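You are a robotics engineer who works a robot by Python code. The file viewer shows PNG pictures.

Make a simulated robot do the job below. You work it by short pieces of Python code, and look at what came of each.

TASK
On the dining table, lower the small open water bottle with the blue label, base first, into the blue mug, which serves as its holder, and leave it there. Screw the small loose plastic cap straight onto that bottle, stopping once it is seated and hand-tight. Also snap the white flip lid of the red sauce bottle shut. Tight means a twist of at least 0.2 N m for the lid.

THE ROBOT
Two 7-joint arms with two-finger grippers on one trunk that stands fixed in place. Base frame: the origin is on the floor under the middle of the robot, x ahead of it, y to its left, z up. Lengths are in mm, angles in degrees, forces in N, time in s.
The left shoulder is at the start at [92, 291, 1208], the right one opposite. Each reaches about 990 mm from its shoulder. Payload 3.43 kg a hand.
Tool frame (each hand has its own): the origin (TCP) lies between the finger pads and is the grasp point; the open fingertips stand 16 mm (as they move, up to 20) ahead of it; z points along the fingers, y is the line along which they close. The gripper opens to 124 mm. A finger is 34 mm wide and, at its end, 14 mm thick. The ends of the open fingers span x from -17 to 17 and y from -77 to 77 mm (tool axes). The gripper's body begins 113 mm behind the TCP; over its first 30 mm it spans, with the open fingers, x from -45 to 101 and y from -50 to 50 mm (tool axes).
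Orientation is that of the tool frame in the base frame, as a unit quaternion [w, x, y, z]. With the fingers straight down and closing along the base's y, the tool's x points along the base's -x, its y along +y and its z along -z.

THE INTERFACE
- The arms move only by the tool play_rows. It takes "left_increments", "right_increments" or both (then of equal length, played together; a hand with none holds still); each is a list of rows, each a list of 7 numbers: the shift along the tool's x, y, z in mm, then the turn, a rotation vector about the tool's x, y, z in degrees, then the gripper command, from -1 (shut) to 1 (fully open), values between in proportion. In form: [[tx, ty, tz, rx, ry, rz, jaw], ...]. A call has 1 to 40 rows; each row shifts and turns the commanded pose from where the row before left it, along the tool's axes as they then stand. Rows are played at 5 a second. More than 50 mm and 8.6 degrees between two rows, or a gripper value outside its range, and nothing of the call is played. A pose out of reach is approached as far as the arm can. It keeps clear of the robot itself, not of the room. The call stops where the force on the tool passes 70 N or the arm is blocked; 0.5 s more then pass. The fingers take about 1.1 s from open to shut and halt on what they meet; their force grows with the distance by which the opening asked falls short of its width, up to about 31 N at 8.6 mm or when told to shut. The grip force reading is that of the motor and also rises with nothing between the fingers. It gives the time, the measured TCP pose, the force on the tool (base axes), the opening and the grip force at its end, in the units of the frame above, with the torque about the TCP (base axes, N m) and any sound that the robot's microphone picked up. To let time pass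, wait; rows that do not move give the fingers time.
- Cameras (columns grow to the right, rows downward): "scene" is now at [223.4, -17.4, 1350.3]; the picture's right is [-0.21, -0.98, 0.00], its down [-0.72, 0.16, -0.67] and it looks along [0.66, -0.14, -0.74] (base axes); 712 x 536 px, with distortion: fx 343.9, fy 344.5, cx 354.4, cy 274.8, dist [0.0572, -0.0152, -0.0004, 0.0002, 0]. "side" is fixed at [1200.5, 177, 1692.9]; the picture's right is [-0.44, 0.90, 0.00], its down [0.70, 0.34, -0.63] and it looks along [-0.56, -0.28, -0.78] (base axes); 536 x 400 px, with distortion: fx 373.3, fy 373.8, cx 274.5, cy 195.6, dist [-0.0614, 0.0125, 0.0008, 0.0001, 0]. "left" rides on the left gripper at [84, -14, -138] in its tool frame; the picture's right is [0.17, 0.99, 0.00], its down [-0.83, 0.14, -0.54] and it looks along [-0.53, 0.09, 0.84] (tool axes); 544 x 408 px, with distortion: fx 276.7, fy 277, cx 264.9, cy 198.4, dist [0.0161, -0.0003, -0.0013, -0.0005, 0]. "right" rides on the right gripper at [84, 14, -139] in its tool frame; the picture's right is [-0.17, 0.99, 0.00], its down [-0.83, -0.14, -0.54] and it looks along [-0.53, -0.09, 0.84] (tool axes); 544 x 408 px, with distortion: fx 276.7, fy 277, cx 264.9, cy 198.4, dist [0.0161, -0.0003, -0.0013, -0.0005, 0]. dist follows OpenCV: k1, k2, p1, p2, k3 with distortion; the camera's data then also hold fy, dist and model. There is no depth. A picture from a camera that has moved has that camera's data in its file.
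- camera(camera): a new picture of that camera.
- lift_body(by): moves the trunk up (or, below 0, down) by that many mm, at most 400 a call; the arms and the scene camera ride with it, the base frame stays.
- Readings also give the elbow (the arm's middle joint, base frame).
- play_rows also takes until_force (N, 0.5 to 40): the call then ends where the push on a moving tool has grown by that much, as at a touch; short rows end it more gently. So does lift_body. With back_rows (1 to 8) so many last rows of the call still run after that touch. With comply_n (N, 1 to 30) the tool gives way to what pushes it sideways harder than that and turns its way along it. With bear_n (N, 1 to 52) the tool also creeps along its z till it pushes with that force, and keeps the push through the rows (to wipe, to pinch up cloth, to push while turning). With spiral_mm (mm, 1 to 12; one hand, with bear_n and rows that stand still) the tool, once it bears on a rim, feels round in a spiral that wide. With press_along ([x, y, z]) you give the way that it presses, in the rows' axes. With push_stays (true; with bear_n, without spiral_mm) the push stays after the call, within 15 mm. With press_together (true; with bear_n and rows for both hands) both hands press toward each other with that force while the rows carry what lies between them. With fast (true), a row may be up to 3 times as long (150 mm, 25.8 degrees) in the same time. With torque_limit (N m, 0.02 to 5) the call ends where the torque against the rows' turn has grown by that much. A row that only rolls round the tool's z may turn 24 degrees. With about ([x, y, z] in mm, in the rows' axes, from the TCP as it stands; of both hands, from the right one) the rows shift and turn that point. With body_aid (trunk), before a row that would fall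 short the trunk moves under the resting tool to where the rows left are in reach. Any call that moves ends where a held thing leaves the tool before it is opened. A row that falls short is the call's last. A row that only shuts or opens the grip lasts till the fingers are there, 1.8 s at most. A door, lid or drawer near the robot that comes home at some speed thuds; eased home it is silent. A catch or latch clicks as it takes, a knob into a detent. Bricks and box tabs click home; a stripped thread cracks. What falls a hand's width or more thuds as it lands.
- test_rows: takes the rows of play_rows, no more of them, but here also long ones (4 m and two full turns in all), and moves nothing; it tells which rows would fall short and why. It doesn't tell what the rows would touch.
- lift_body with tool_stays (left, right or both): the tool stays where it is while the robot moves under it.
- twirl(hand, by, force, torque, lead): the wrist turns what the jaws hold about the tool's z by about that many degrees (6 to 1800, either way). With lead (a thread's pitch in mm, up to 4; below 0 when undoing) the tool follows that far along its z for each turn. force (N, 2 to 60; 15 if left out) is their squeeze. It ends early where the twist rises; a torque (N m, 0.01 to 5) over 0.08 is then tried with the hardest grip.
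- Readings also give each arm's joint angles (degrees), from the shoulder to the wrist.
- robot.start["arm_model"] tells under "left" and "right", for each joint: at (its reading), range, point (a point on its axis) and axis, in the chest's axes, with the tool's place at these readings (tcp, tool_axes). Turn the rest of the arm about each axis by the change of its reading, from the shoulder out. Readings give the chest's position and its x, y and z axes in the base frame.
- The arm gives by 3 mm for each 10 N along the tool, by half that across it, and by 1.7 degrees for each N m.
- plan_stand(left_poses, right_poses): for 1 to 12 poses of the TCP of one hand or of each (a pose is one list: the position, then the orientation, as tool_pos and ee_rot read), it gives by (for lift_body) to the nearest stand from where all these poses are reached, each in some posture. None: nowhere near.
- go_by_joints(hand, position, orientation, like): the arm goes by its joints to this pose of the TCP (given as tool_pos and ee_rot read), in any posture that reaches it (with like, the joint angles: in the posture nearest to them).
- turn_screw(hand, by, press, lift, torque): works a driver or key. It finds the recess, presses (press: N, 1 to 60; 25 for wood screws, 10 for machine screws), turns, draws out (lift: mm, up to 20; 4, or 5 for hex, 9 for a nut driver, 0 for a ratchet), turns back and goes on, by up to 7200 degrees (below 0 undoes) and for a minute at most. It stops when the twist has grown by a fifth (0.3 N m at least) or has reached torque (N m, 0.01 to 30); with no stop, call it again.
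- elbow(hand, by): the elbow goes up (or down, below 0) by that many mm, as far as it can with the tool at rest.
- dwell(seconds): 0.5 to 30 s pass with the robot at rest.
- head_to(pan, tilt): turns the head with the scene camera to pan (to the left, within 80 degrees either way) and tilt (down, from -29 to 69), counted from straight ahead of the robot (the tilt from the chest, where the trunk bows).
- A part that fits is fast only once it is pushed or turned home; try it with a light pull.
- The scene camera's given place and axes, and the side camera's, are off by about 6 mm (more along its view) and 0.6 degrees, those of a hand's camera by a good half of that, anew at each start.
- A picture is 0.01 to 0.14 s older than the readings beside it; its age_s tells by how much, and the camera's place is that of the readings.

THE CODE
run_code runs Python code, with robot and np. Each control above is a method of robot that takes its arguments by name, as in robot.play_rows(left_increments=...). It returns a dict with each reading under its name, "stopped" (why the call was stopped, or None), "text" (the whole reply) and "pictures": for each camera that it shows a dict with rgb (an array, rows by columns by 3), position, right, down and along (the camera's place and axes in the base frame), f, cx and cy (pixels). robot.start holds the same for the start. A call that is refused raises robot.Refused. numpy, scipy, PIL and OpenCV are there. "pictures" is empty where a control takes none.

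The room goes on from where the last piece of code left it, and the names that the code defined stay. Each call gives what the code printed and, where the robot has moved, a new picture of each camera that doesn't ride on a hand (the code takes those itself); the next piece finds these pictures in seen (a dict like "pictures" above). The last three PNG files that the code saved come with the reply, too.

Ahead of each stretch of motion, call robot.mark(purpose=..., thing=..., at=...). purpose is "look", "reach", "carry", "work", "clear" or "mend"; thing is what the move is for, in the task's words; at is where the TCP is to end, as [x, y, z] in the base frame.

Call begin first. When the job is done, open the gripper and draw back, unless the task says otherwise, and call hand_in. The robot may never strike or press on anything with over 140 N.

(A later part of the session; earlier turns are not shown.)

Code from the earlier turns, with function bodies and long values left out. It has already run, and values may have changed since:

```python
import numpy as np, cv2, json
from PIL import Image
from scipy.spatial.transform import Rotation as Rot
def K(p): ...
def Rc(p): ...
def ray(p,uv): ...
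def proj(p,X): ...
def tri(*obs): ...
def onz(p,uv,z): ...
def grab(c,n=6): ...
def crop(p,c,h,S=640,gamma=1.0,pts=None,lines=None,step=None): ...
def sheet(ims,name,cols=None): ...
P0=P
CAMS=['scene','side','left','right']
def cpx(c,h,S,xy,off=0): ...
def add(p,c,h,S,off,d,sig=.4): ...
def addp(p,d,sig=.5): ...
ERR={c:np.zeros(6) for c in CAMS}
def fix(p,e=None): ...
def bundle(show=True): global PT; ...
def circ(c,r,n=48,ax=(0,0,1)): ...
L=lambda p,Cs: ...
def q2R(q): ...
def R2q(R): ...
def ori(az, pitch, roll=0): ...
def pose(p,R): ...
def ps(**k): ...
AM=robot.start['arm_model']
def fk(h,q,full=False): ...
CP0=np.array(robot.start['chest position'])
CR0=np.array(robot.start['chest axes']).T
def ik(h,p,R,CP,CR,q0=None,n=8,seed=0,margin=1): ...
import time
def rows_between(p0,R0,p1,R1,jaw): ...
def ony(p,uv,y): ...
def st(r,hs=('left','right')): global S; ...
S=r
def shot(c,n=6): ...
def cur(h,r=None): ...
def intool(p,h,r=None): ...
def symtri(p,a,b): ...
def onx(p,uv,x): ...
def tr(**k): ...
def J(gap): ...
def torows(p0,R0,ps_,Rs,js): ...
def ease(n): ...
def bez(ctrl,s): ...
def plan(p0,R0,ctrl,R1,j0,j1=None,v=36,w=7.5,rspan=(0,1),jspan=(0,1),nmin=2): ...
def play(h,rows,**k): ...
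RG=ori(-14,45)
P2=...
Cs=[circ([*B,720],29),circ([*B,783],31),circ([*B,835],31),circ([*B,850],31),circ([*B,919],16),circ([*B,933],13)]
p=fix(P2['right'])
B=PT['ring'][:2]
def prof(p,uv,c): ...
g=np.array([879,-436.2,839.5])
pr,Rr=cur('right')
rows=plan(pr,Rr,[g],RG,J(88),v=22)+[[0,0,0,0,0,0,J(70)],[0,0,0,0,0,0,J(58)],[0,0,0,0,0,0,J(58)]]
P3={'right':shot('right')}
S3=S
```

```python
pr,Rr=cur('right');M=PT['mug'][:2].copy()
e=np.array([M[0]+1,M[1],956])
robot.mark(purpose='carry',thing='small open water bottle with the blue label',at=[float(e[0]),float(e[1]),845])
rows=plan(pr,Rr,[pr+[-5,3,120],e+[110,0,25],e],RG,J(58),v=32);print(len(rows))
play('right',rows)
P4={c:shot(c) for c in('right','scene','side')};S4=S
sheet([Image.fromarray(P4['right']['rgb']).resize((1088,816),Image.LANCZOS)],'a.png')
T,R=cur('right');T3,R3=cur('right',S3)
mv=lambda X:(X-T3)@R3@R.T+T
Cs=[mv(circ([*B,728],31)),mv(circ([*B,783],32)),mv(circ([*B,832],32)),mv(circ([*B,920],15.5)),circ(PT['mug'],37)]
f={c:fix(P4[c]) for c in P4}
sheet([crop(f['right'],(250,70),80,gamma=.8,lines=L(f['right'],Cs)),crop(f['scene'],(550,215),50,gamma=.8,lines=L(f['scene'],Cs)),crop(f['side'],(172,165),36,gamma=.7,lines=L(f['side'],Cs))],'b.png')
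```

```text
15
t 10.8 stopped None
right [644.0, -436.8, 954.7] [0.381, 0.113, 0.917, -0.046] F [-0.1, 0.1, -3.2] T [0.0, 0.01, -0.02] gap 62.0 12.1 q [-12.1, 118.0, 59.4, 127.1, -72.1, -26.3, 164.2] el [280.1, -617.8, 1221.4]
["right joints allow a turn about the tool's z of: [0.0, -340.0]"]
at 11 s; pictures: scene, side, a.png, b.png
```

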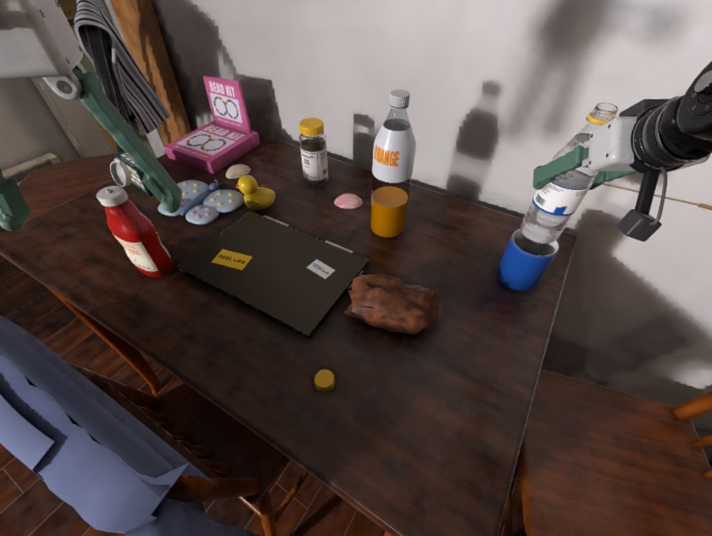

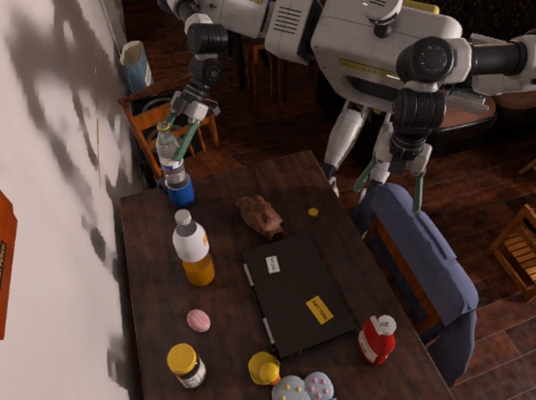

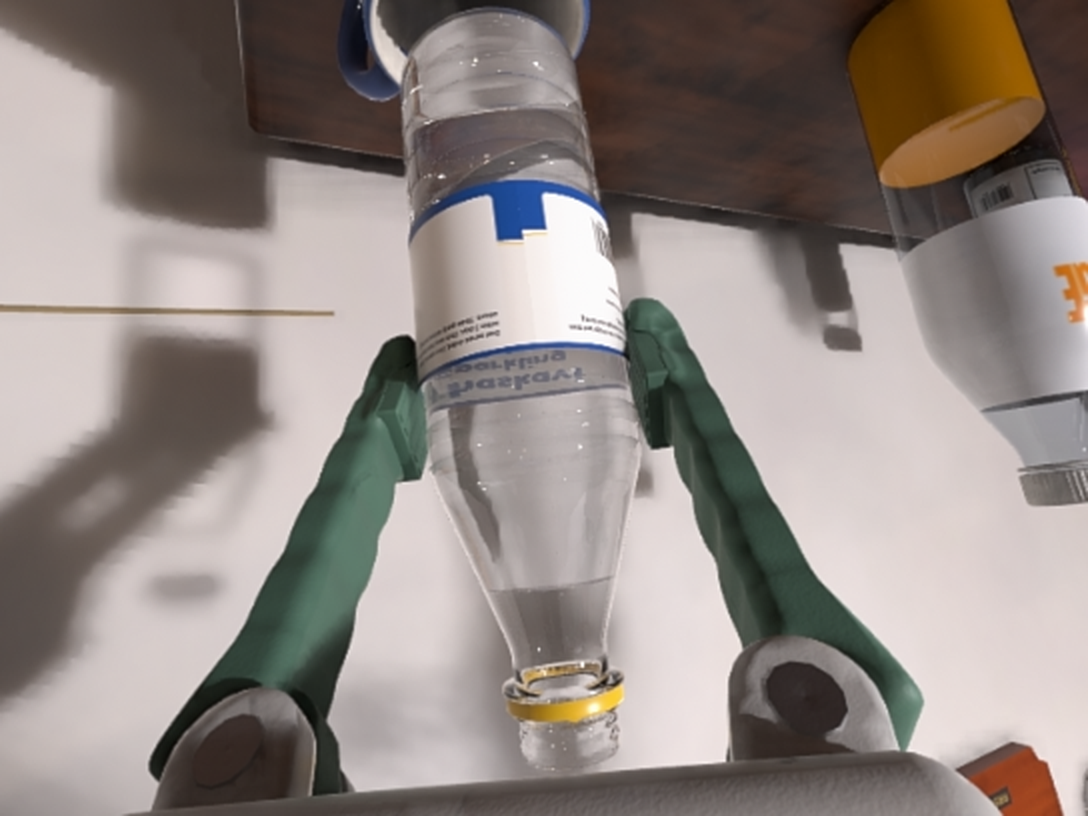

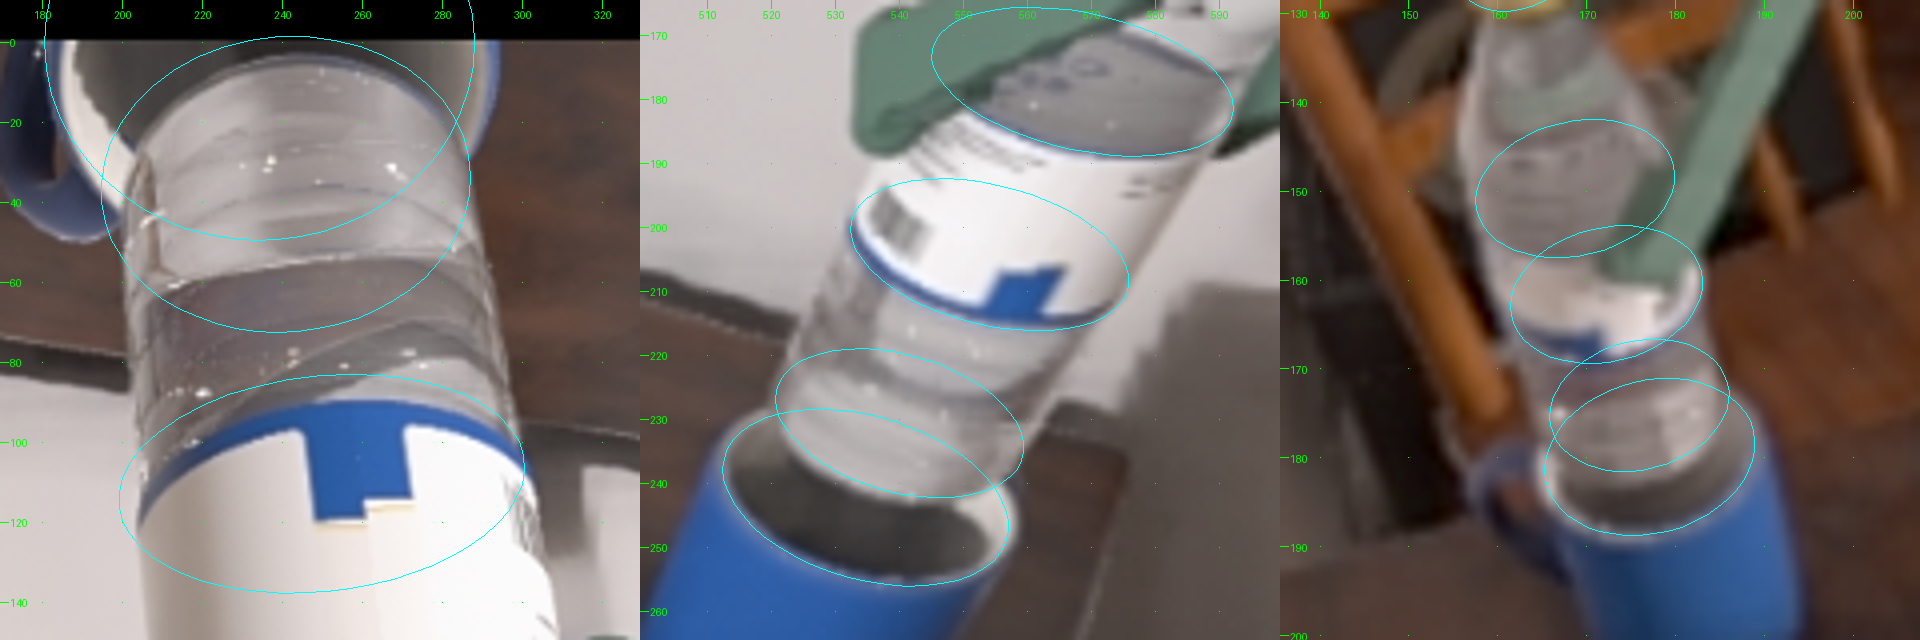

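```python
pr,Rr=cur('right')
xy=pr[:2]+[0.7,-2.2]
zs=[950,945]+list(np.arange(940,834,-5.))
ps_=[np.r_[pr[:2]*.4+xy*.6,zs[0]]]+[np.r_[xy,z] for z in zs[1:]]
rows=torows(pr,Rr,ps_,[Rr]*len(ps_),[J(58)]*len(ps_))
play('right',rows,until_force=4)
P5={c:shot(c) for c in('right','scene','side')};S5=S
sheet([crop(P5['right'],(265,200),200,gamma=.8),crop(P5['scene'],(545,225),70,gamma=.8),crop(P5['side'],(176,180),36,gamma=.7)],'b.png')
```

```text
t 16.0 stopped stopped in row 23 (right hand): the force on the tool changed by as much as was asked; the commanded pose now lies on the row's line, as far along as the tool got
right [643.6, -439.7, 847.6] [0.381, 0.113, 0.916, -0.047] F [0.5, 0.8, -3.9] T [0.01, -0.01, -0.02] gap 61.6 12.0 q [-25.4, 116.8, 53.9, 125.9, -58.1, -40.3, 157.9] el [298.5, -624.0, 1173.7]
["right joints allow a turn about the tool's z of: [10.0, -340.0]", "stopped in row 23 (right hand): the force on the tool changed by as much as was asked; the commanded pose now lies on the row's line, as far along as the tool got"]
at 16 s; pictures: scene, side, b.png
```

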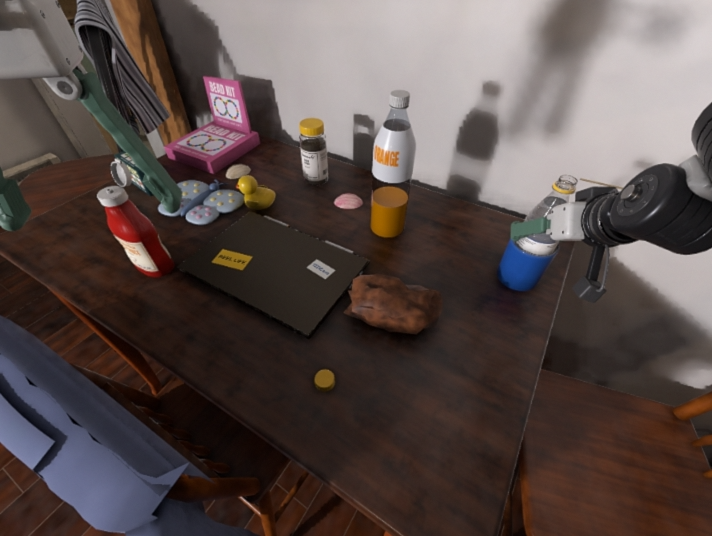

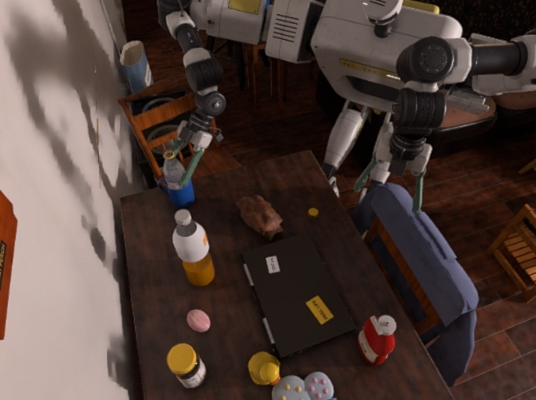

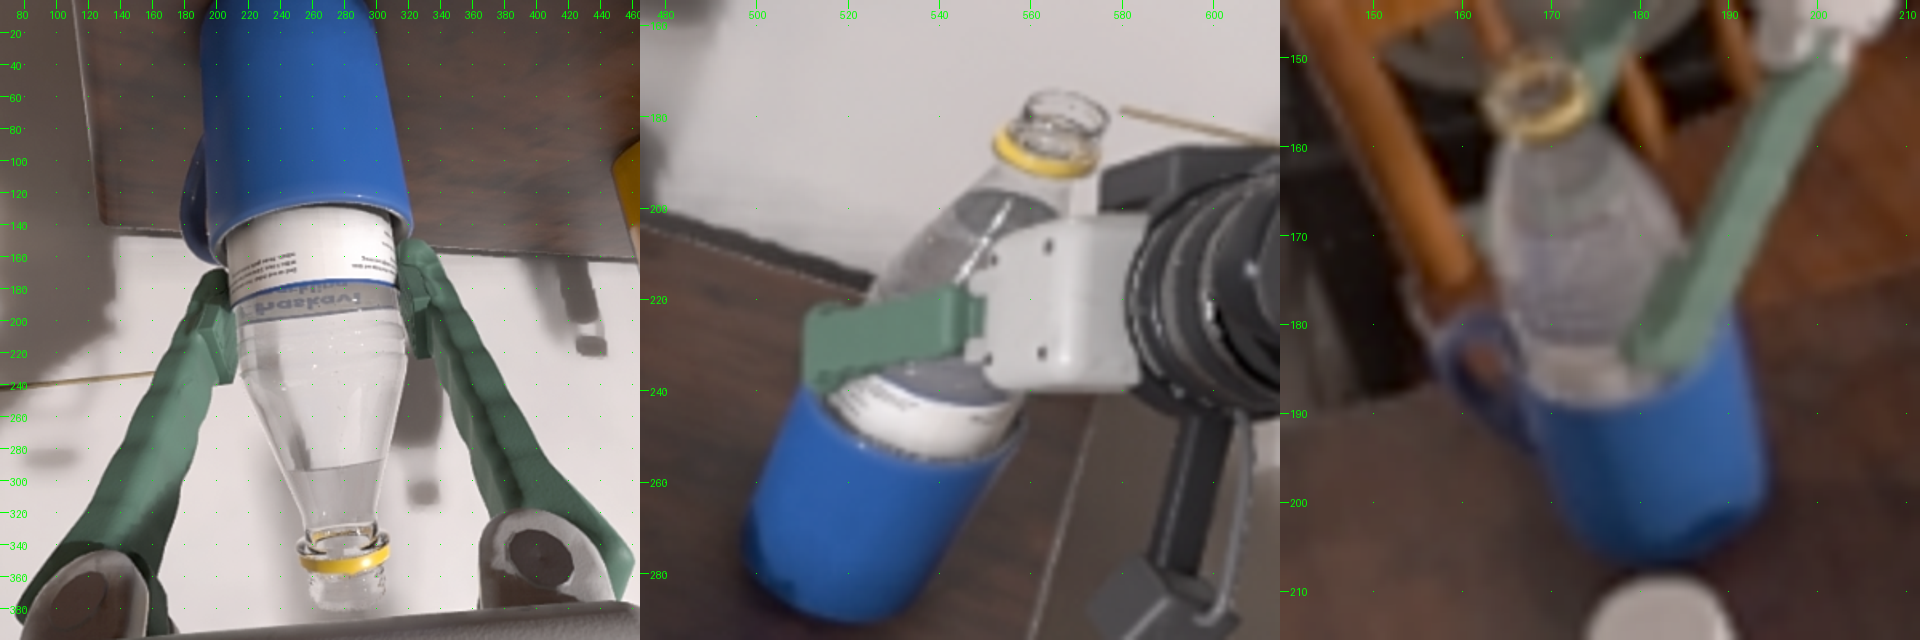

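```python
pr,Rr=cur('right')
robot.mark(purpose='clear',thing='small open water bottle with the blue label',at=(pr-100*Rr[:,2]).tolist())
q=pr-[0,0,1.5]
play('right',torows(pr,Rr,[q,q,q],[Rr]*3,[J(58),J(68),J(86)]))
P6={c:shot(c) for c in('right','scene','side')};S6=S
sheet([crop(P6['right'],(280,355),40,gamma=1),crop(P6['scene'],(565,185),20,gamma=1,step=5),crop(P6['side'],(169,155),14,gamma=.7,step=5)],'b.png')
def ease(n):
    k=min(3.,n/2.);t=np.arange(n)+.5;v=np.minimum(1,np.minimum(t,n-t)/k);return np.cumsum(v)/v.sum()
pr,Rr=cur('right');C=PT['cap'][:2]
for az1,az2 in ((135,280),(120,270),(150,290)):
    RC=ori(az1,90);b=pr-100*Rr[:,2]
    W=[(pr,Rr),(b,Rr),(np.r_[C,800],RC),(np.r_[C,738],RC),(np.r_[C,850],RC),(np.array([643,-439,990]),ori(az2,90))]+[(np.array([643,-439,950]),ori(az2-k*75,90)) for k in range(5)]
    print(az1,az2,tr(right_increments=sum([rows_between(*W[i],*W[i+1],0) for i in range(len(W)-1)],[])))
```

```text
t 17.2 stopped None
right [644.5, -439.1, 847.2] [0.381, 0.113, 0.916, -0.047] F [-0.2, -0.3, -0.2] T [0.0, 0.01, 0.01] gap 86.5 0.2 q [-25.6, 116.9, 53.8, 125.7, -57.8, -40.4, 157.8] el [297.9, -625.6, 1175.5]
["right joints allow a turn about the tool's z of: [10.0, -340.0]"]
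135 280 right hand would fall short: row 1, 2, 3, 4, 5 (row 1: joint 5, 7 at its end (1 is at the shoulder); short by 18.0 mm and 0.0 degrees; another posture of the arm reaches the last pose; with body_aid the robot looks for a place from which the rows are in reach)
120 270 right hand would fall short: row 1, 2, 3, 4, 5 (row 1: joint 5, 7 at its end (1 is at the shoulder); short by 18.0 mm and 0.0 degrees; another posture of the arm reaches the last pose; with body_aid the robot looks for a place from which the rows are in reach)
150 290 right hand would fall short: row 1, 2, 3, 4, 5 (row 1: joint 5, 7 at its end (1 is at the shoulder); short by 18.0 mm and 0.0 degrees; another posture of the arm reaches the last pose; with body_aid the robot looks for a place from which the rows are in reach)
at 17 s; pictures: scene, side, b.png
```

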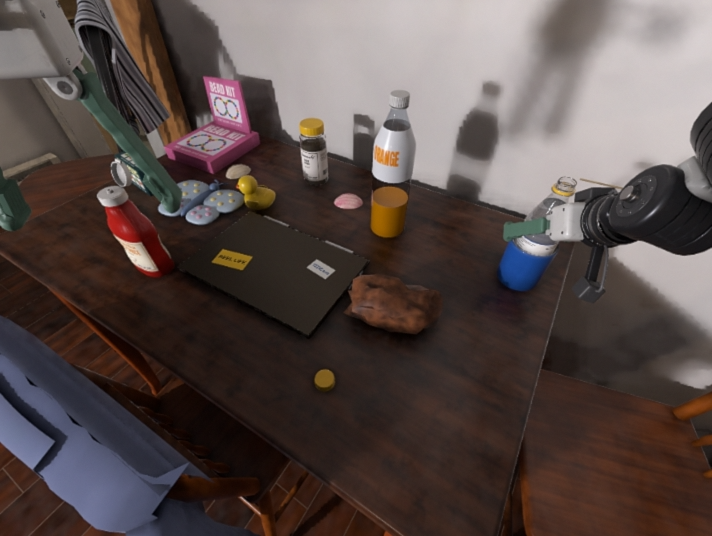

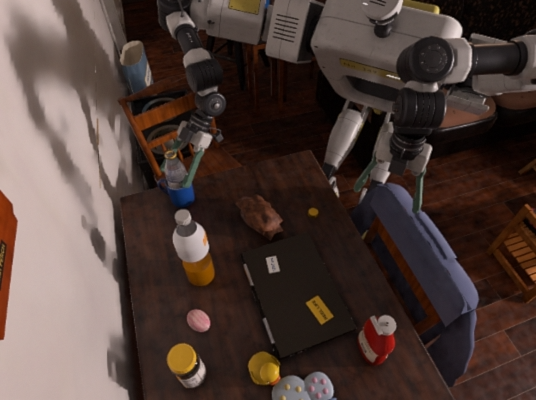

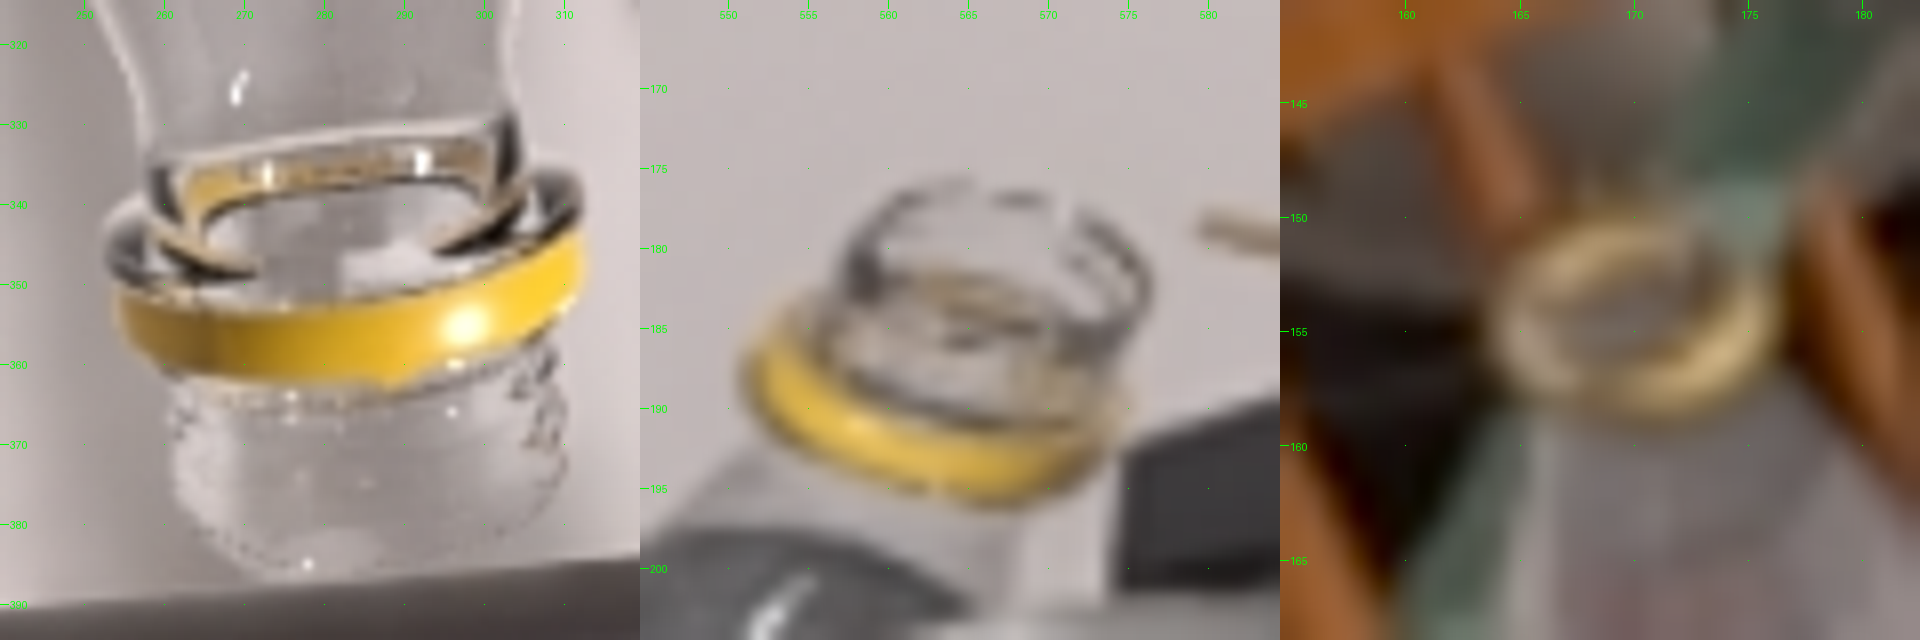

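```python
addp(P6['right'],dict(ring2=(283,349.7)),1.0);addp(P6['scene'],dict(ring2=(563,189)));addp(P6['side'],dict(ring2=(170,154.2)))
bundle(False);print({c:ERR[c].round(2) for c in CAMS},PT['ring'].round(1),PT['ring2'].round(1),PT['mug'].round(1),PT['cap'].round(1))
fw=np.array([np.cos(np.radians(-14)),np.sin(np.radians(-14)),0]);C=PT['cap'][:2]
def chain(W,j=0): return sum([rows_between(*W[i],*W[i+1],j) for i in range(len(W)-1)],[])
for az1 in (60,100,135,170):
    RC=ori(az1,90);b=pr-75*fw+[0,0,45]
    W=[(pr,Rr),(b,ori(-4,58)),(np.r_[C,800],RC),(np.r_[C,738],RC),(np.r_[C,850],RC),(np.array([600,-300,990]),ori((az1+280)/2,90)),(np.array([643,-439,990]),ori(280,90))]+[(np.array([643,-439,950]),ori(280-k*75,90)) for k in range(5)]
    print(az1,tr(right_increments=chain(W)))
```

```text
{'scene': array([-0.45, -1.1 ,  4.38, -0.3 , -0.44, -0.22]), 'side': array([ 1.05,  0.19, -2.86,  0.14, -0.06,  0.05]), 'left': array([-1.67,  0.53, -0.99, -0.15, -0.2 , -0.27]), 'right': array([ 0.59, -2.77, -3.59, -0.21, -0.11, -0.05])} [ 879.2 -436.   920.3] [ 642.4 -437.5  926.8] [ 644.  -438.4  815.7] [508.1 -26.9 732.6]
60 right hand would fall short: row 2, 3, 4, 5 (row 2: joint 2, 5 at its end (1 is at the shoulder); short by 158.0 mm and 28.0 degrees; another posture of the arm reaches the last pose; with body_aid the robot looks for a place from which the rows are in reach)
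100 right hand would fall short: row 2, 3, 4, 5 (row 2: joint 2, 5 at its end (1 is at the shoulder); short by 142.0 mm and 37.0 degrees; another posture of the arm reaches the last pose; with body_aid the robot looks for a place from which the rows are in reach)
135 right hand would fall short: row 2, 3, 4, 5 (row 2: joint 2 at its end (1 is at the shoulder); short by 129.0 mm and 44.0 degrees; another posture of the arm reaches the last pose; with body_aid the robot looks for a place from which the rows are in reach)
170 right hand would fall short: row 2, 3, 4, 5 (row 2: joint 2 at its end (1 is at the shoulder); short by 115.0 mm and 48.0 degrees; another posture of the arm reaches the last pose; with body_aid the robot looks for a place from which the rows are in reach)
at 17 s; pictures: scene, side
```

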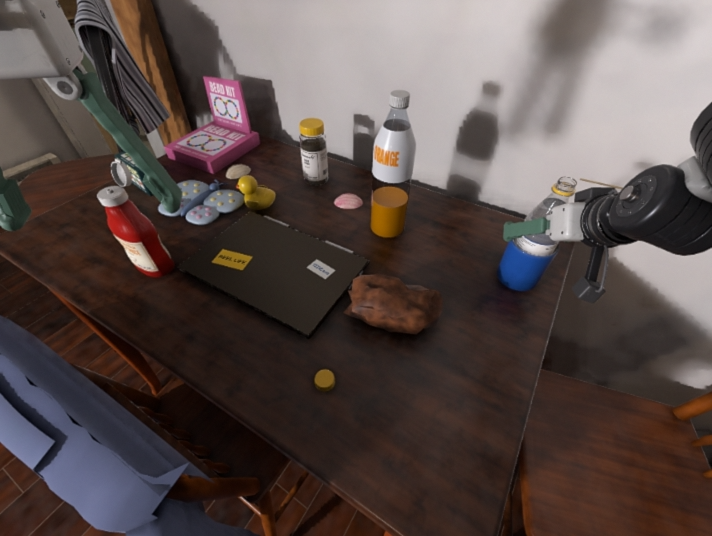

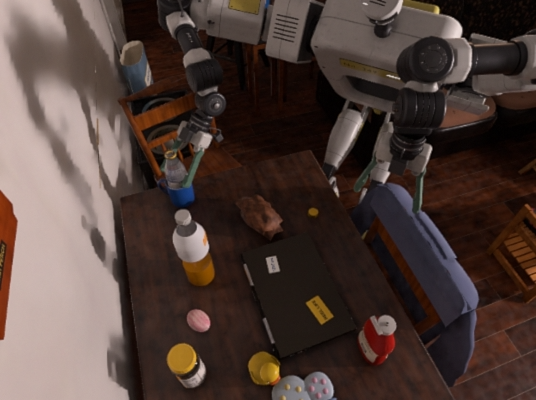

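```python
CP1,CR1=np.array(S['chest position']),np.array(S['chest axes']).T;print(CP1)
def chest(by):
    k=by/-110.;a0=np.arcsin(CR0[0,2]);a1=np.arcsin(CR1[0,2])
    return CP0+k*(CP1-CP0),Rot.from_euler('y',a0+k*(a1-a0)).as_matrix()
def show(h,p,R,by=-110,n=14,q0=None):
    CP,CR=chest(by)
    for e,q in ik(h,p,R,CP,CR,q0=q0,n=n):
        if e<1 or (q0 is not None and n==1): print('   ',e,q,'elbow',(CR@fk(h,q,True)[2][3]+CP).round())
t0=time.time();qn=np.array(S['right_joint angles'])
print('cap');show('right',np.r_[C,738],ori(135,90))
print('neck');show('right',[643,-438,950],ori(135,90))
for by in (0,-110,-210,-300):
    print(by);show('right',np.r_[C,738],ori(135,90),by,1,np.array([-30,140,50,100,-60,30,0]))
print(time.time()-t0)
```

```text
[9.6900e+01 9.0000e-01 1.1151e+03]
cap
neck
    0.0 [ -6. 145.  34.  85. -68.  38.  -5.] elbow [ 358. -496. 1319.]
    0.0 [ -6. 146.  33.  86. -67.  39.  -5.] elbow [ 360. -491. 1321.]
    0.0 [ -5. 146.  33.  86. -66.  39.  -5.] elbow [ 356. -491. 1325.]
    0.0 [ -6. 146.  33.  86. -67.  39.  -5.] elbow [ 360. -491. 1321.]
    0.0 [-14. 140.  51.  82. -83.  30. -11.] elbow [ 370. -518. 1279.]
    0.0 [166. -11. 125.  86.  66.  39.  63.] elbow [ 425. -242. 1325.]
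    0.0 [ 166.   40. -129.   82.  -83.   30.  -11.] elbow [ 370. -518. 1279.]
    0.0 [ -5. 146.  32.  86. -66.  39.  -4.] elbow [ 356. -491. 1325.]
    0.0 [ 166.   40. -129.   82.  -82.   30.  -11.] elbow [ 370. -518. 1279.]
0
    111.2 [-65. 146.  71. 113. -45. -14.  26.] elbow [ 424. -481. 1153.]
-110
    96.4 [-62. 146.  90. 120. -66. -10.  36.] elbow [ 445. -479. 1045.]
-210
    93.8 [-42. 146.  90. 125. -67.   3.  48.] elbow [ 467. -478. 1039.]
-300
    91.5 [-23. 146.  89. 128. -65.  16.  56.] elbow [ 464. -477. 1037.]
0.9479994773864746
at 17 s; pictures: none, as the robot has not moved
```

```python
def sols(h,p,R,by=-110,n=60,tol=1):
    CP,CR=chest(by);o=[]
    for e,q in ik(h,p,R,CP,CR,n=n):
        if e<tol and all(np.abs(q-x)[:6].max()>10 for x in o): o.append(q);print('   ',e,q,'elbow',(CR@fk(h,q,True)[2][3]+CP).round())
    return o
t0=time.time()
for by in (0,-110,-210):
    print('cap',by);sols('right',np.r_[C,738],ori(135,90),by)
    print('neck',by);sols('right',[643,-438,950],ori(135,90),by)
print(time.time()-t0)
print([(az,ps(right_poses=[pose(np.r_[C,738],ori(az,90))])) for az in (0,90,135,180,270)])
```

```text
cap 0
    0.0 [107.   5. -95.  87. -83. -15.  36.] elbow [ 463. -293. 1101.]
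    0.0 [ 122.    1. -117.   91.  -63.   -1.   44.] elbow [ 477. -269. 1189.]
neck 0
    0.0 [-22. 146.  32.  85. -56.  32.   0.] elbow [ 376. -492. 1376.]
    0.0 [ 142.   43. -114.   78.  -83.   16.  -12.] elbow [ 381. -532. 1296.]
    0.0 [138. -15. 104.  78.  83.  16.  72.] elbow [ 461. -221. 1301.]
    0.0 [-28. 141.  46.  82. -69.  25.  -6.] elbow [ 377. -515. 1342.]
    0.0 [152.  -9. 132.  85.  56.  32.  60.] elbow [ 438. -254. 1377.]
    0.0 [146. -12. 120.  82.  68.  26.  66.] elbow [ 450. -238. 1344.]
    0.0 [157.  -4. 143.  87.  42.  37.  53.] elbow [ 425. -283. 1404.]
cap -110
    0.0 [ 130.    6. -100.  101.  -80.   -0.   50.] elbow [ 499. -299. 1112.]
neck -110
    0.0 [ -6. 145.  34.  85. -68.  38.  -5.] elbow [ 358. -496. 1319.]
    0.0 [-14. 140.  51.  82. -83.  30. -11.] elbow [ 370. -518. 1279.]
    0.0 [166. -11. 125.  86.  66.  39.  63.] elbow [ 425. -242. 1325.]
    0.0 [ 166.   40. -129.   82.  -83.   30.  -11.] elbow [ 370. -518. 1279.]
    0.0 [158. -14. 110.  82.  82.  30.  70.] elbow [ 448. -226. 1284.]
cap -210
    0.0 [148.   7. -98. 108. -80.  12.  57.] elbow [ 504. -305. 1106.]
    0.0 [ 162.    3. -115.  111.  -59.   19.   62.] elbow [ 474. -280. 1185.]
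neck -210
10.060047388076782
[(0, 'by: -100.0'), (90, 'by: 0.0'), (135, 'by: 0.0'), (180, 'by: 0.0'), (270, 'by: 0.0')]
at 17 s; pictures: scene, side
```

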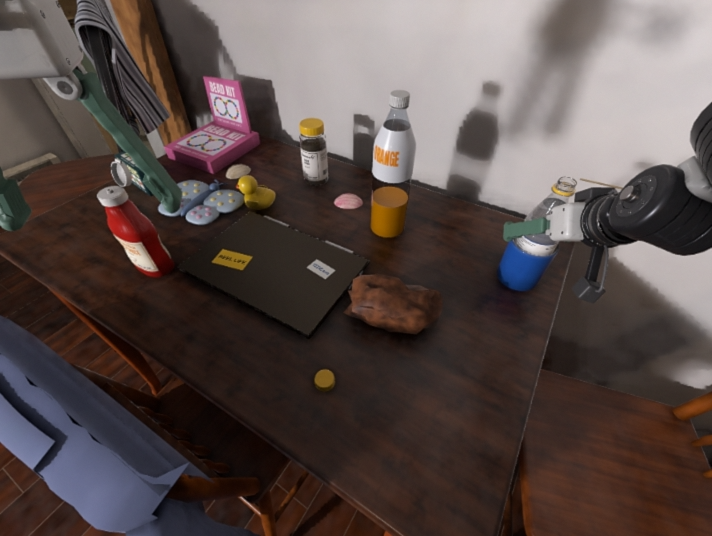

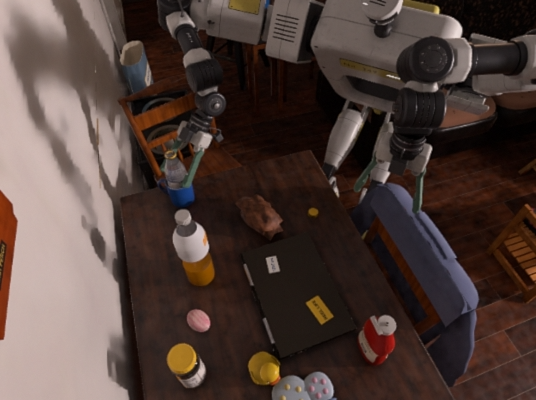

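```python
from scipy.optimize import minimize
def bestq(h,p,R,by,q0):
    CP,CR=chest(by);rg=np.array(AM[h]['range']);pc=CR.T@(np.array(p)-CP);Rn=CR.T@R
    def eq(x):
        T,RR=fk(h,x[:7]);return np.r_[(T-pc)/5,60*cv2.Rodrigues(RR@Rn.T)[0].ravel()]
    s=minimize(lambda x:-x[7],np.r_[q0,0],method='SLSQP',constraints=[dict(type='eq',fun=eq),dict(type='ineq',fun=lambda x:np.r_[x[:6]-rg[:6,0]-x[7],rg[:6,1]-x[:6]-x[7]])],options=dict(maxiter=200,eps=1e-2))
    return s.x.round(0),round(float(np.abs(eq(s.x)).max()),2)
for by in (-110,-60,0,40):
    print(by,'cap',bestq('right',np.r_[C,738],ori(135,90),by,[122,1,-117,91,-63,-1,44]),'neck',bestq('right',[643,-438,975],ori(135,90),by,[150,40,-120,80,-78,20,-10]))
def sweep(h,qa,qb,by):
    CP,CR=chest(by)
    for s in np.linspace(0,1,11):
        T,R,pts=fk(h,qa+(qb-qa)*s,True);print(round(s,1),(CR@T+CP).round(),(CR@R[:,2]).round(2),'cam',(CR@(T+R@[100,14,-139])+CP).round(),'wr',(CR@pts[5]+CP).round(),'el',(CR@pts[3]+CP).round())
qa=bestq('right',[540,-340,960],ori(25,55),0,[-30,125,50,115,-60,-10,130])[0];qb=bestq('right',np.r_[C,830],ori(170,90),0,[122,1,-117,91,-63,-1,10])[0]
print(qa,qb);sweep('right',qa[:7],qb[:7],0)
```

```text
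-110 cap (array([ 144.,    2., -118.,  104.,  -59.,    9.,   56.,   25.]), 0.0) neck (array([ 169.,   38., -131.,   80.,  -83.,   33.,  -13.,    1.]), 0.0)
-60 cap (array([ 135.,    1., -119.,   99.,  -60.,    5.,   52.,   24.]), 0.0) neck (array([ 163.,   39., -133.,   82.,  -77.,   31.,  -10.,    7.]), 0.0)
0 cap (array([ 124.,    1., -120.,   91.,  -60.,    0.,   46.,   24.]), 0.0) neck (array([ 155.,   39., -134.,   81.,  -71.,   27.,   -7.,   13.]), 0.0)
40 cap (array([ 116.,    0., -119.,   85.,  -61.,   -3.,   40.,   23.]), 0.0) neck (array([ 147.,   39., -132.,   79.,  -69.,   25.,   -7.,   15.]), 0.0)
[-57. 105.  94. 135. -64. -16. 122.   9.] [ 137.    1. -119.   99.  -60.    9.   17.   24.]
0.0 [ 535. -341.  955.] [ 0.51  0.24 -0.83] cam [ 383. -396. 1013.] wr [ 410. -401. 1157.] el [ 223. -654. 1211.]
0.1 [ 519. -443.  944.] [ 0.5   0.13 -0.85] cam [ 365. -480. 1011.] wr [ 396. -474. 1154.] el [ 153. -672. 1220.]
0.2 [ 491. -494.  913.] [ 0.48  0.14 -0.86] cam [ 337. -529.  982.] wr [ 372. -528. 1125.] el [  94. -676. 1184.]
0.3 [ 475. -476.  864.] [ 0.46  0.28 -0.84] cam [ 325. -527.  929.] wr [ 362. -544. 1070.] el [  68. -665. 1116.]
0.4 [ 486. -388.  824.] [ 0.43  0.49 -0.76] cam [ 345. -474.  872.] wr [ 381. -508. 1010.] el [  88. -637. 1038.]
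0.5 [ 506. -252.  819.] [ 0.33  0.7  -0.63] cam [ 392. -379.  839.] wr [ 426. -424.  974.] el [ 153. -594.  977.]
0.6 [ 505. -103.  846.] [ 0.13  0.84 -0.53] cam [ 445. -264.  840.] wr [ 473. -308.  977.] el [ 248. -538.  957.]
0.7 [470.  17. 874.] [-0.11  0.83 -0.54] cam [ 482. -154.  865.] wr [ 496. -187. 1007.] el [ 349. -474.  986.]
0.8 [428.  76. 869.] [-0.26  0.67 -0.69] cam [506. -75. 894.] wr [ 492.  -88. 1039.] el [ 431. -405. 1062.]
0.9 [430.  58. 836.] [-0.23  0.37 -0.9 ] cam [541. -43. 921.] wr [ 487.  -32. 1057.] el [ 474. -336. 1170.]
1.0 [512. -28. 832.] [ 0.01 -0.01 -1.  ] cam [606. -58. 973.] wr [ 509.  -26. 1077.] el [ 469. -269. 1288.]
at 17 s; pictures: none, as the robot has not moved
```

```python
robot.mark(purpose='clear',thing='small open water bottle with the blue label',at=[520,-330,990])
r=robot.lift_body(by=110);st(r)
pr,Rr=cur('right');e=np.array([520,-330,995])
rows=plan(pr,Rr,[pr-70*fw+[0,0,35],e],ori(28,62),J(86),J(56),v=32,w=8,jspan=(.4,1));print(len(rows),tr(right_increments=rows))
```

```text
t 19.1 stopped None
left [598.1, 169.8, 1141.3] [-0.002, 0.0, 1.0, 0.0] F [0.3, -0.7, -0.3] T [0.0, 0.02, -0.01] gap 124.1 0.1 q [164.5, 15.3, -115.0, 83.8, -83.6, 41.0, 151.8] el [383.4, 365.4, 1446.7]
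right [645.8, -441.2, 954.6] [0.382, 0.113, 0.916, -0.047] F [1.1, -0.4, -0.3] T [0.01, -0.01, -0.02] gap 86.5 0.1 q [-18.6, 126.1, 34.8, 122.6, -45.8, -36.4, 159.9] el [296.0, -592.2, 1337.0]
9 every row is in reach
at 19 s; pictures: scene, side
```

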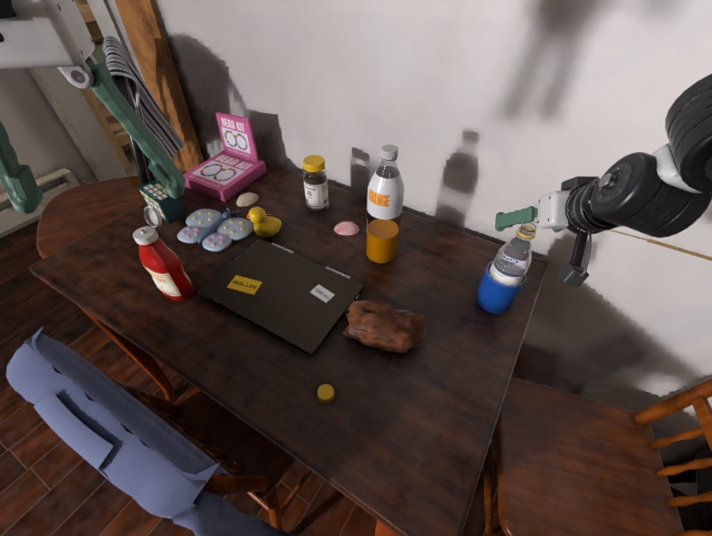

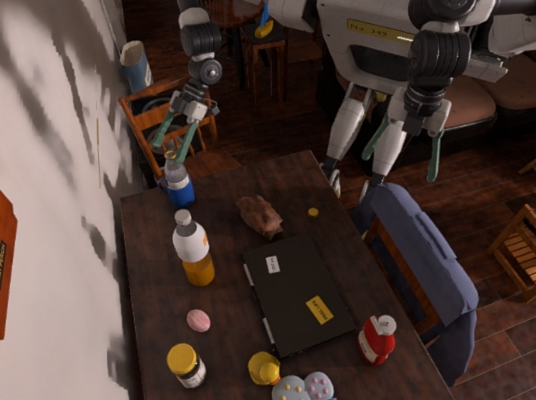

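```python
P7={c:shot(c) for c in('right','scene')};S7=S
play('right',rows)
RC=ori(283,90)
qb=bestq('right',np.r_[C,870],RC,0,[140,1,-117,95,-63,10,-90])[0];print(qb)
sweep('right',np.array(S['right_joint angles']),qb[:7],0)
print('chair near end',tri((fix(P0['scene']),(218,464)),(fix(P0['side']),(376,188))))
print('bread ends',tri((fix(P0['scene']),(426,316)),(fix(P0['right']),(349,84))),tri((fix(P0['scene']),(404,348)),(fix(P0['right']),(386,34))))
sheet([crop(P7['right'],(262,170),50,gamma=1),crop(P7['scene'],(526,232),20,gamma=1,step=5)],'b.png')
```

```text
t 21.7 stopped None
right [519.0, -328.8, 996.9] [0.231, -0.234, 0.943, 0.059] F [-0.3, 0.2, 0.1] T [0.01, 0.01, 0.0] gap 54.8 0.0 q [-1.7, 119.7, 36.4, 135.3, -49.4, -2.1, 130.1] el [230.4, -614.2, 1365.5]
["right joints allow a turn about the tool's z of: [40.0, -300.0]"]
[ 142.    2. -118.  101.  -59.   14.  -94.   25.]
0.0 [ 520. -330.  999.] [ 0.41  0.22 -0.89] cam [ 378. -389. 1075.] wr [ 419. -383. 1216.] el [ 231. -616. 1365.]
0.1 [ 521. -401.  994.] [ 0.46  0.23 -0.86] cam [ 380. -472. 1061.] wr [ 409. -458. 1204.] el [ 165. -653. 1320.]
0.2 [ 516. -422.  966.] [ 0.47  0.32 -0.82] cam [ 386. -518. 1023.] wr [ 401. -501. 1167.] el [ 129. -673. 1250.]
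0.3 [ 520. -388.  931.] [ 0.45  0.47 -0.76] cam [ 415. -518.  971.] wr [ 410. -504. 1117.] el [ 130. -673. 1171.]
0.4 [ 530. -308.  907.] [ 0.37  0.64 -0.68] cam [ 471. -468.  930.] wr [ 438. -464. 1072.] el [ 169. -654. 1102.]
0.5 [ 533. -202.  903.] [ 0.24  0.76 -0.6 ] cam [ 539. -373.  919.] wr [ 476. -390. 1049.] el [ 236. -617. 1060.]
0.6 [518. -95. 910.] [ 0.05  0.82 -0.58] cam [ 591. -247.  942.] wr [ 506. -295. 1051.] el [ 317. -564. 1054.]
0.7 [487. -11. 912.] [-0.13  0.76 -0.64] cam [ 605. -113.  985.] wr [ 518. -197. 1068.] el [ 393. -500. 1086.]
0.8 [459.  31. 898.] [-0.23  0.59 -0.77] cam [5.760e+02 1.000e+00 1.019e+03] wr [ 514. -114. 1087.] el [ 449. -428. 1151.]
0.9 [461.  25. 875.] [-0.19  0.33 -0.93] cam [ 530.   68. 1026.] wr [ 507.  -56. 1101.] el [ 473. -352. 1234.]
1.0 [510. -25. 872.] [-0.    0.01 -1.  ] cam [ 503.   74. 1012.] wr [ 511.  -28. 1117.] el [ 461. -276. 1321.]
chair near end (array([400.3, 132.9, 818.2]), [0.3, 0.3])
bread ends (array([ 606.8, -253. ,  769.7]), [3.8, 3.8]) (array([ 551.8, -191.8,  752. ]), [0.6, 0.6])
at 22 s; pictures: scene, side, b.png
```

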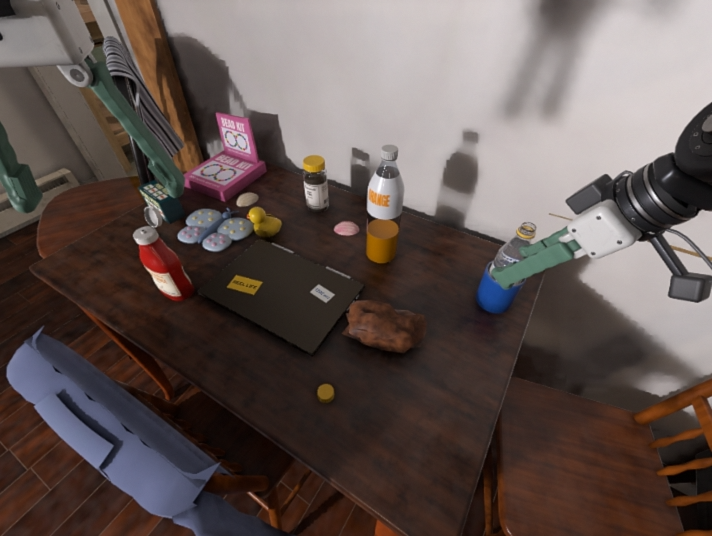

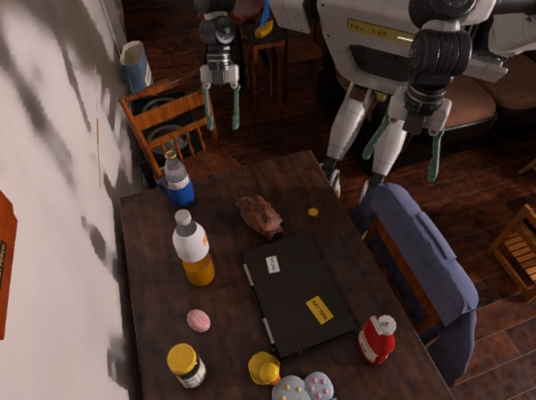

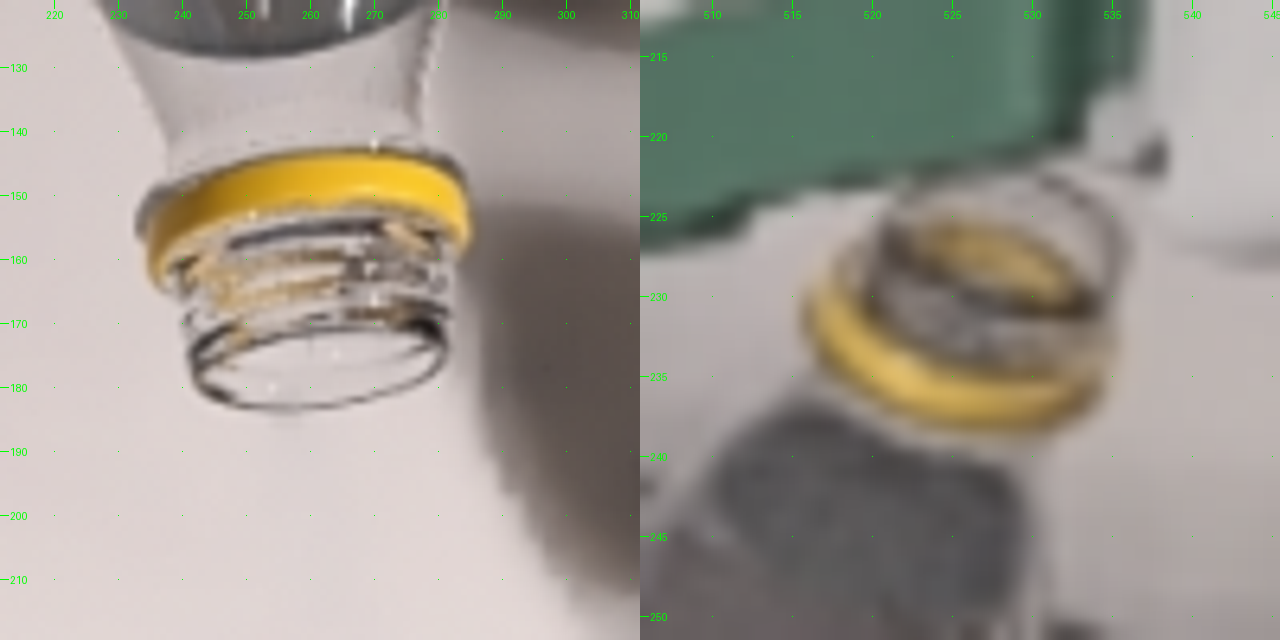

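```python
robot.mark(purpose='reach',thing='small loose plastic cap',at=[float(C[0]),float(C[1]),739])
r=robot.go_by_joints(hand='right',position=[float(C[0]),float(C[1]),855.],orientation=[float(x) for x in R2q(RC)],like=[140,2,-118,100,-59,12,-95]);st(r,('right',))
if r['stopped'] is None:
    P8={'right':shot('right')};S8=S
    pr,Rr=cur('right')
    play('right',plan(pr,Rr,[np.r_[C,772]],RC,J(56),v=30))
    P9={c:shot(c) for c in('right','scene','side')};S9=S
    sheet([Image.fromarray(p['right']['rgb']).resize((952,714),Image.LANCZOS) for p in (P8,P9)],'a.png')
```

```text
t 29.7 stopped None
right [508.6, -26.3, 855.2] [0.0, 0.623, 0.782, 0.002] F [0.0, 0.0, -0.5] T [-0.04, -0.01, 0.01] gap 54.8 0.1 q [138.8, 2.4, -116.4, 100.5, -61.8, 11.1, -95.7] el [466.6, -278.9, 1297.3]
t 31.2 stopped None
right [507.5, -29.6, 771.3] [-0.001, 0.624, 0.782, 0.0] F [0.5, 0.5, 0.1] T [0.01, 0.0, 0.05] gap 54.8 0.0 q [130.4, 0.2, -121.9, 95.6, -57.6, 4.7, -98.2] el [476.9, -262.4, 1239.0]
["right joints allow a turn about the tool's z of: [280.0, -30.0]"]
at 31 s; pictures: scene, side, a.png
```

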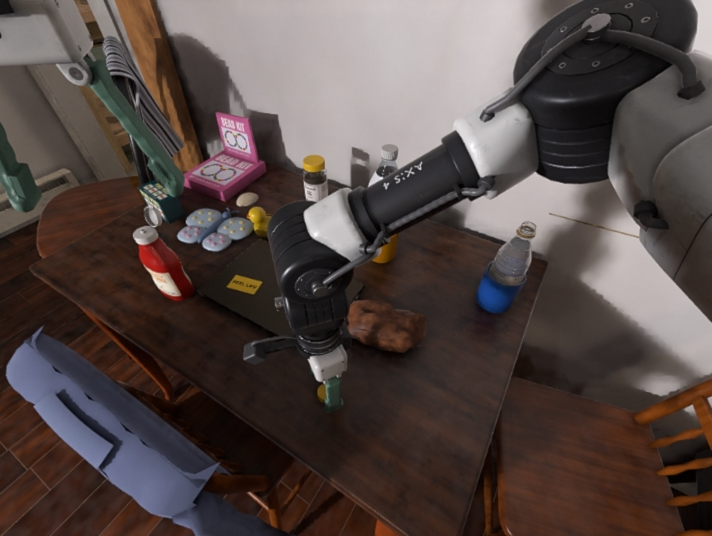

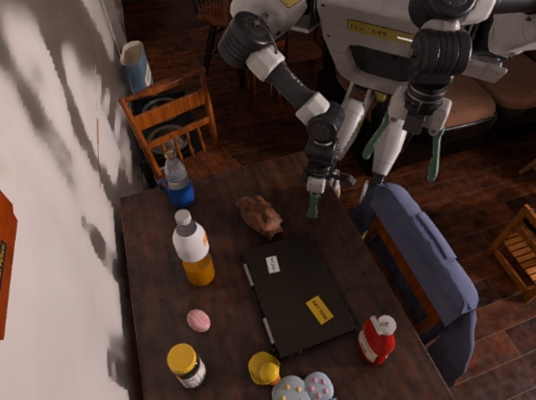

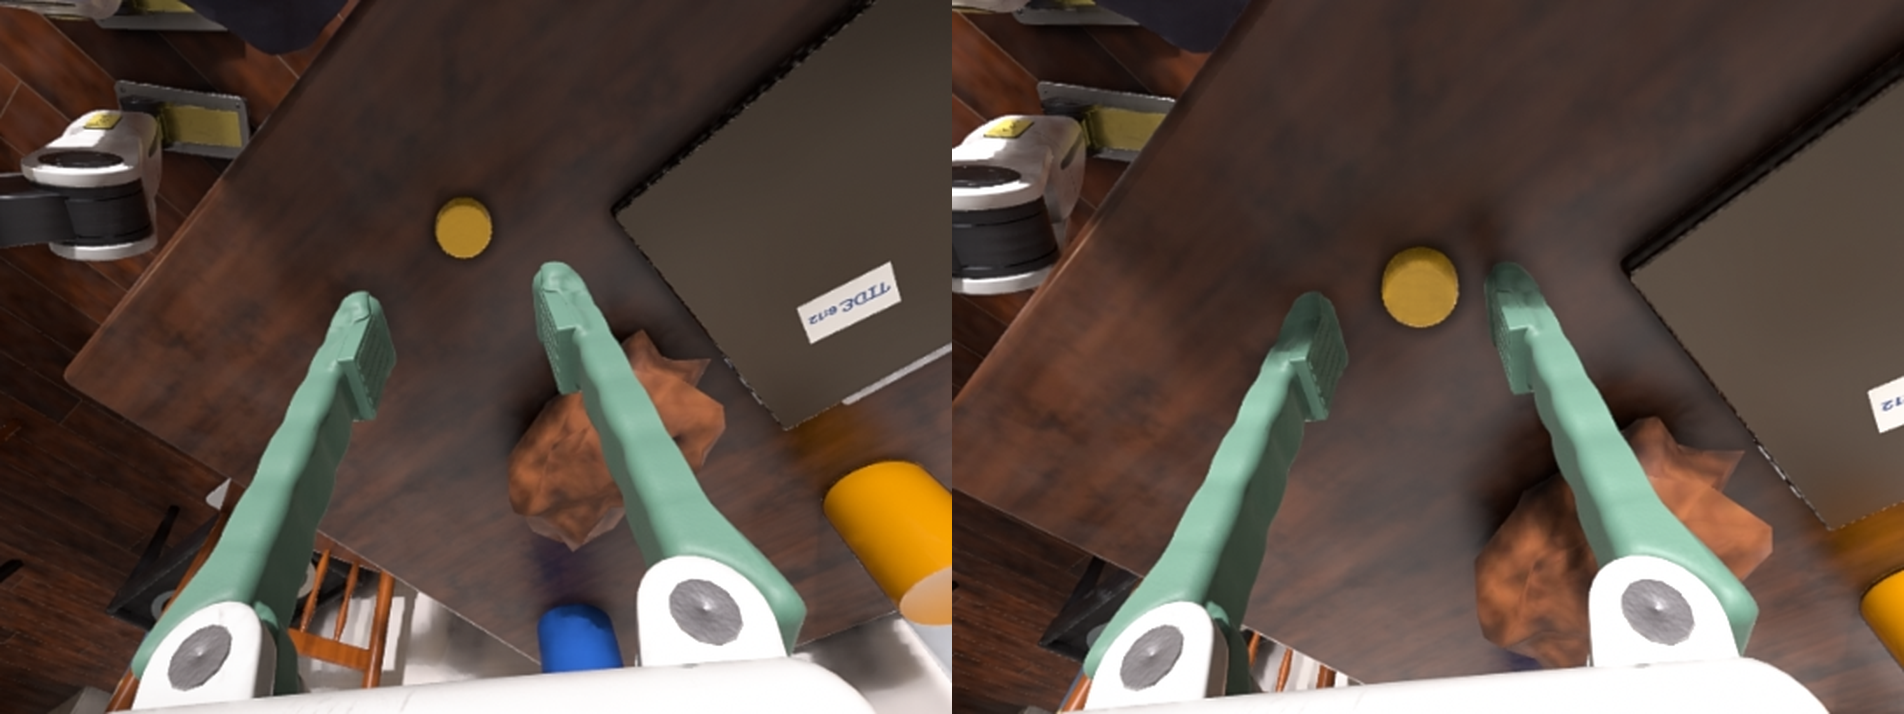

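```python
sheet([crop(P8['right'],(265,130),24,gamma=.7,step=5),crop(P9['right'],(268,164),32,gamma=.7,step=5),crop(P8['right'],(485,173),40,gamma=.9)],'a.png')
sheet([crop(P9['right'],(115,377),32,gamma=1.2),crop(P9['right'],(402,350),32,gamma=1.2),crop(P9['scene'],(526,232),20,gamma=1,step=5)],'b.png')
sheet([crop(P9['right'],(210,205),40,gamma=.7),crop(P9['right'],(320,188),40,gamma=.7)],'c.png')
```

```text
at 31 s; pictures: a.png, b.png, c.png
```

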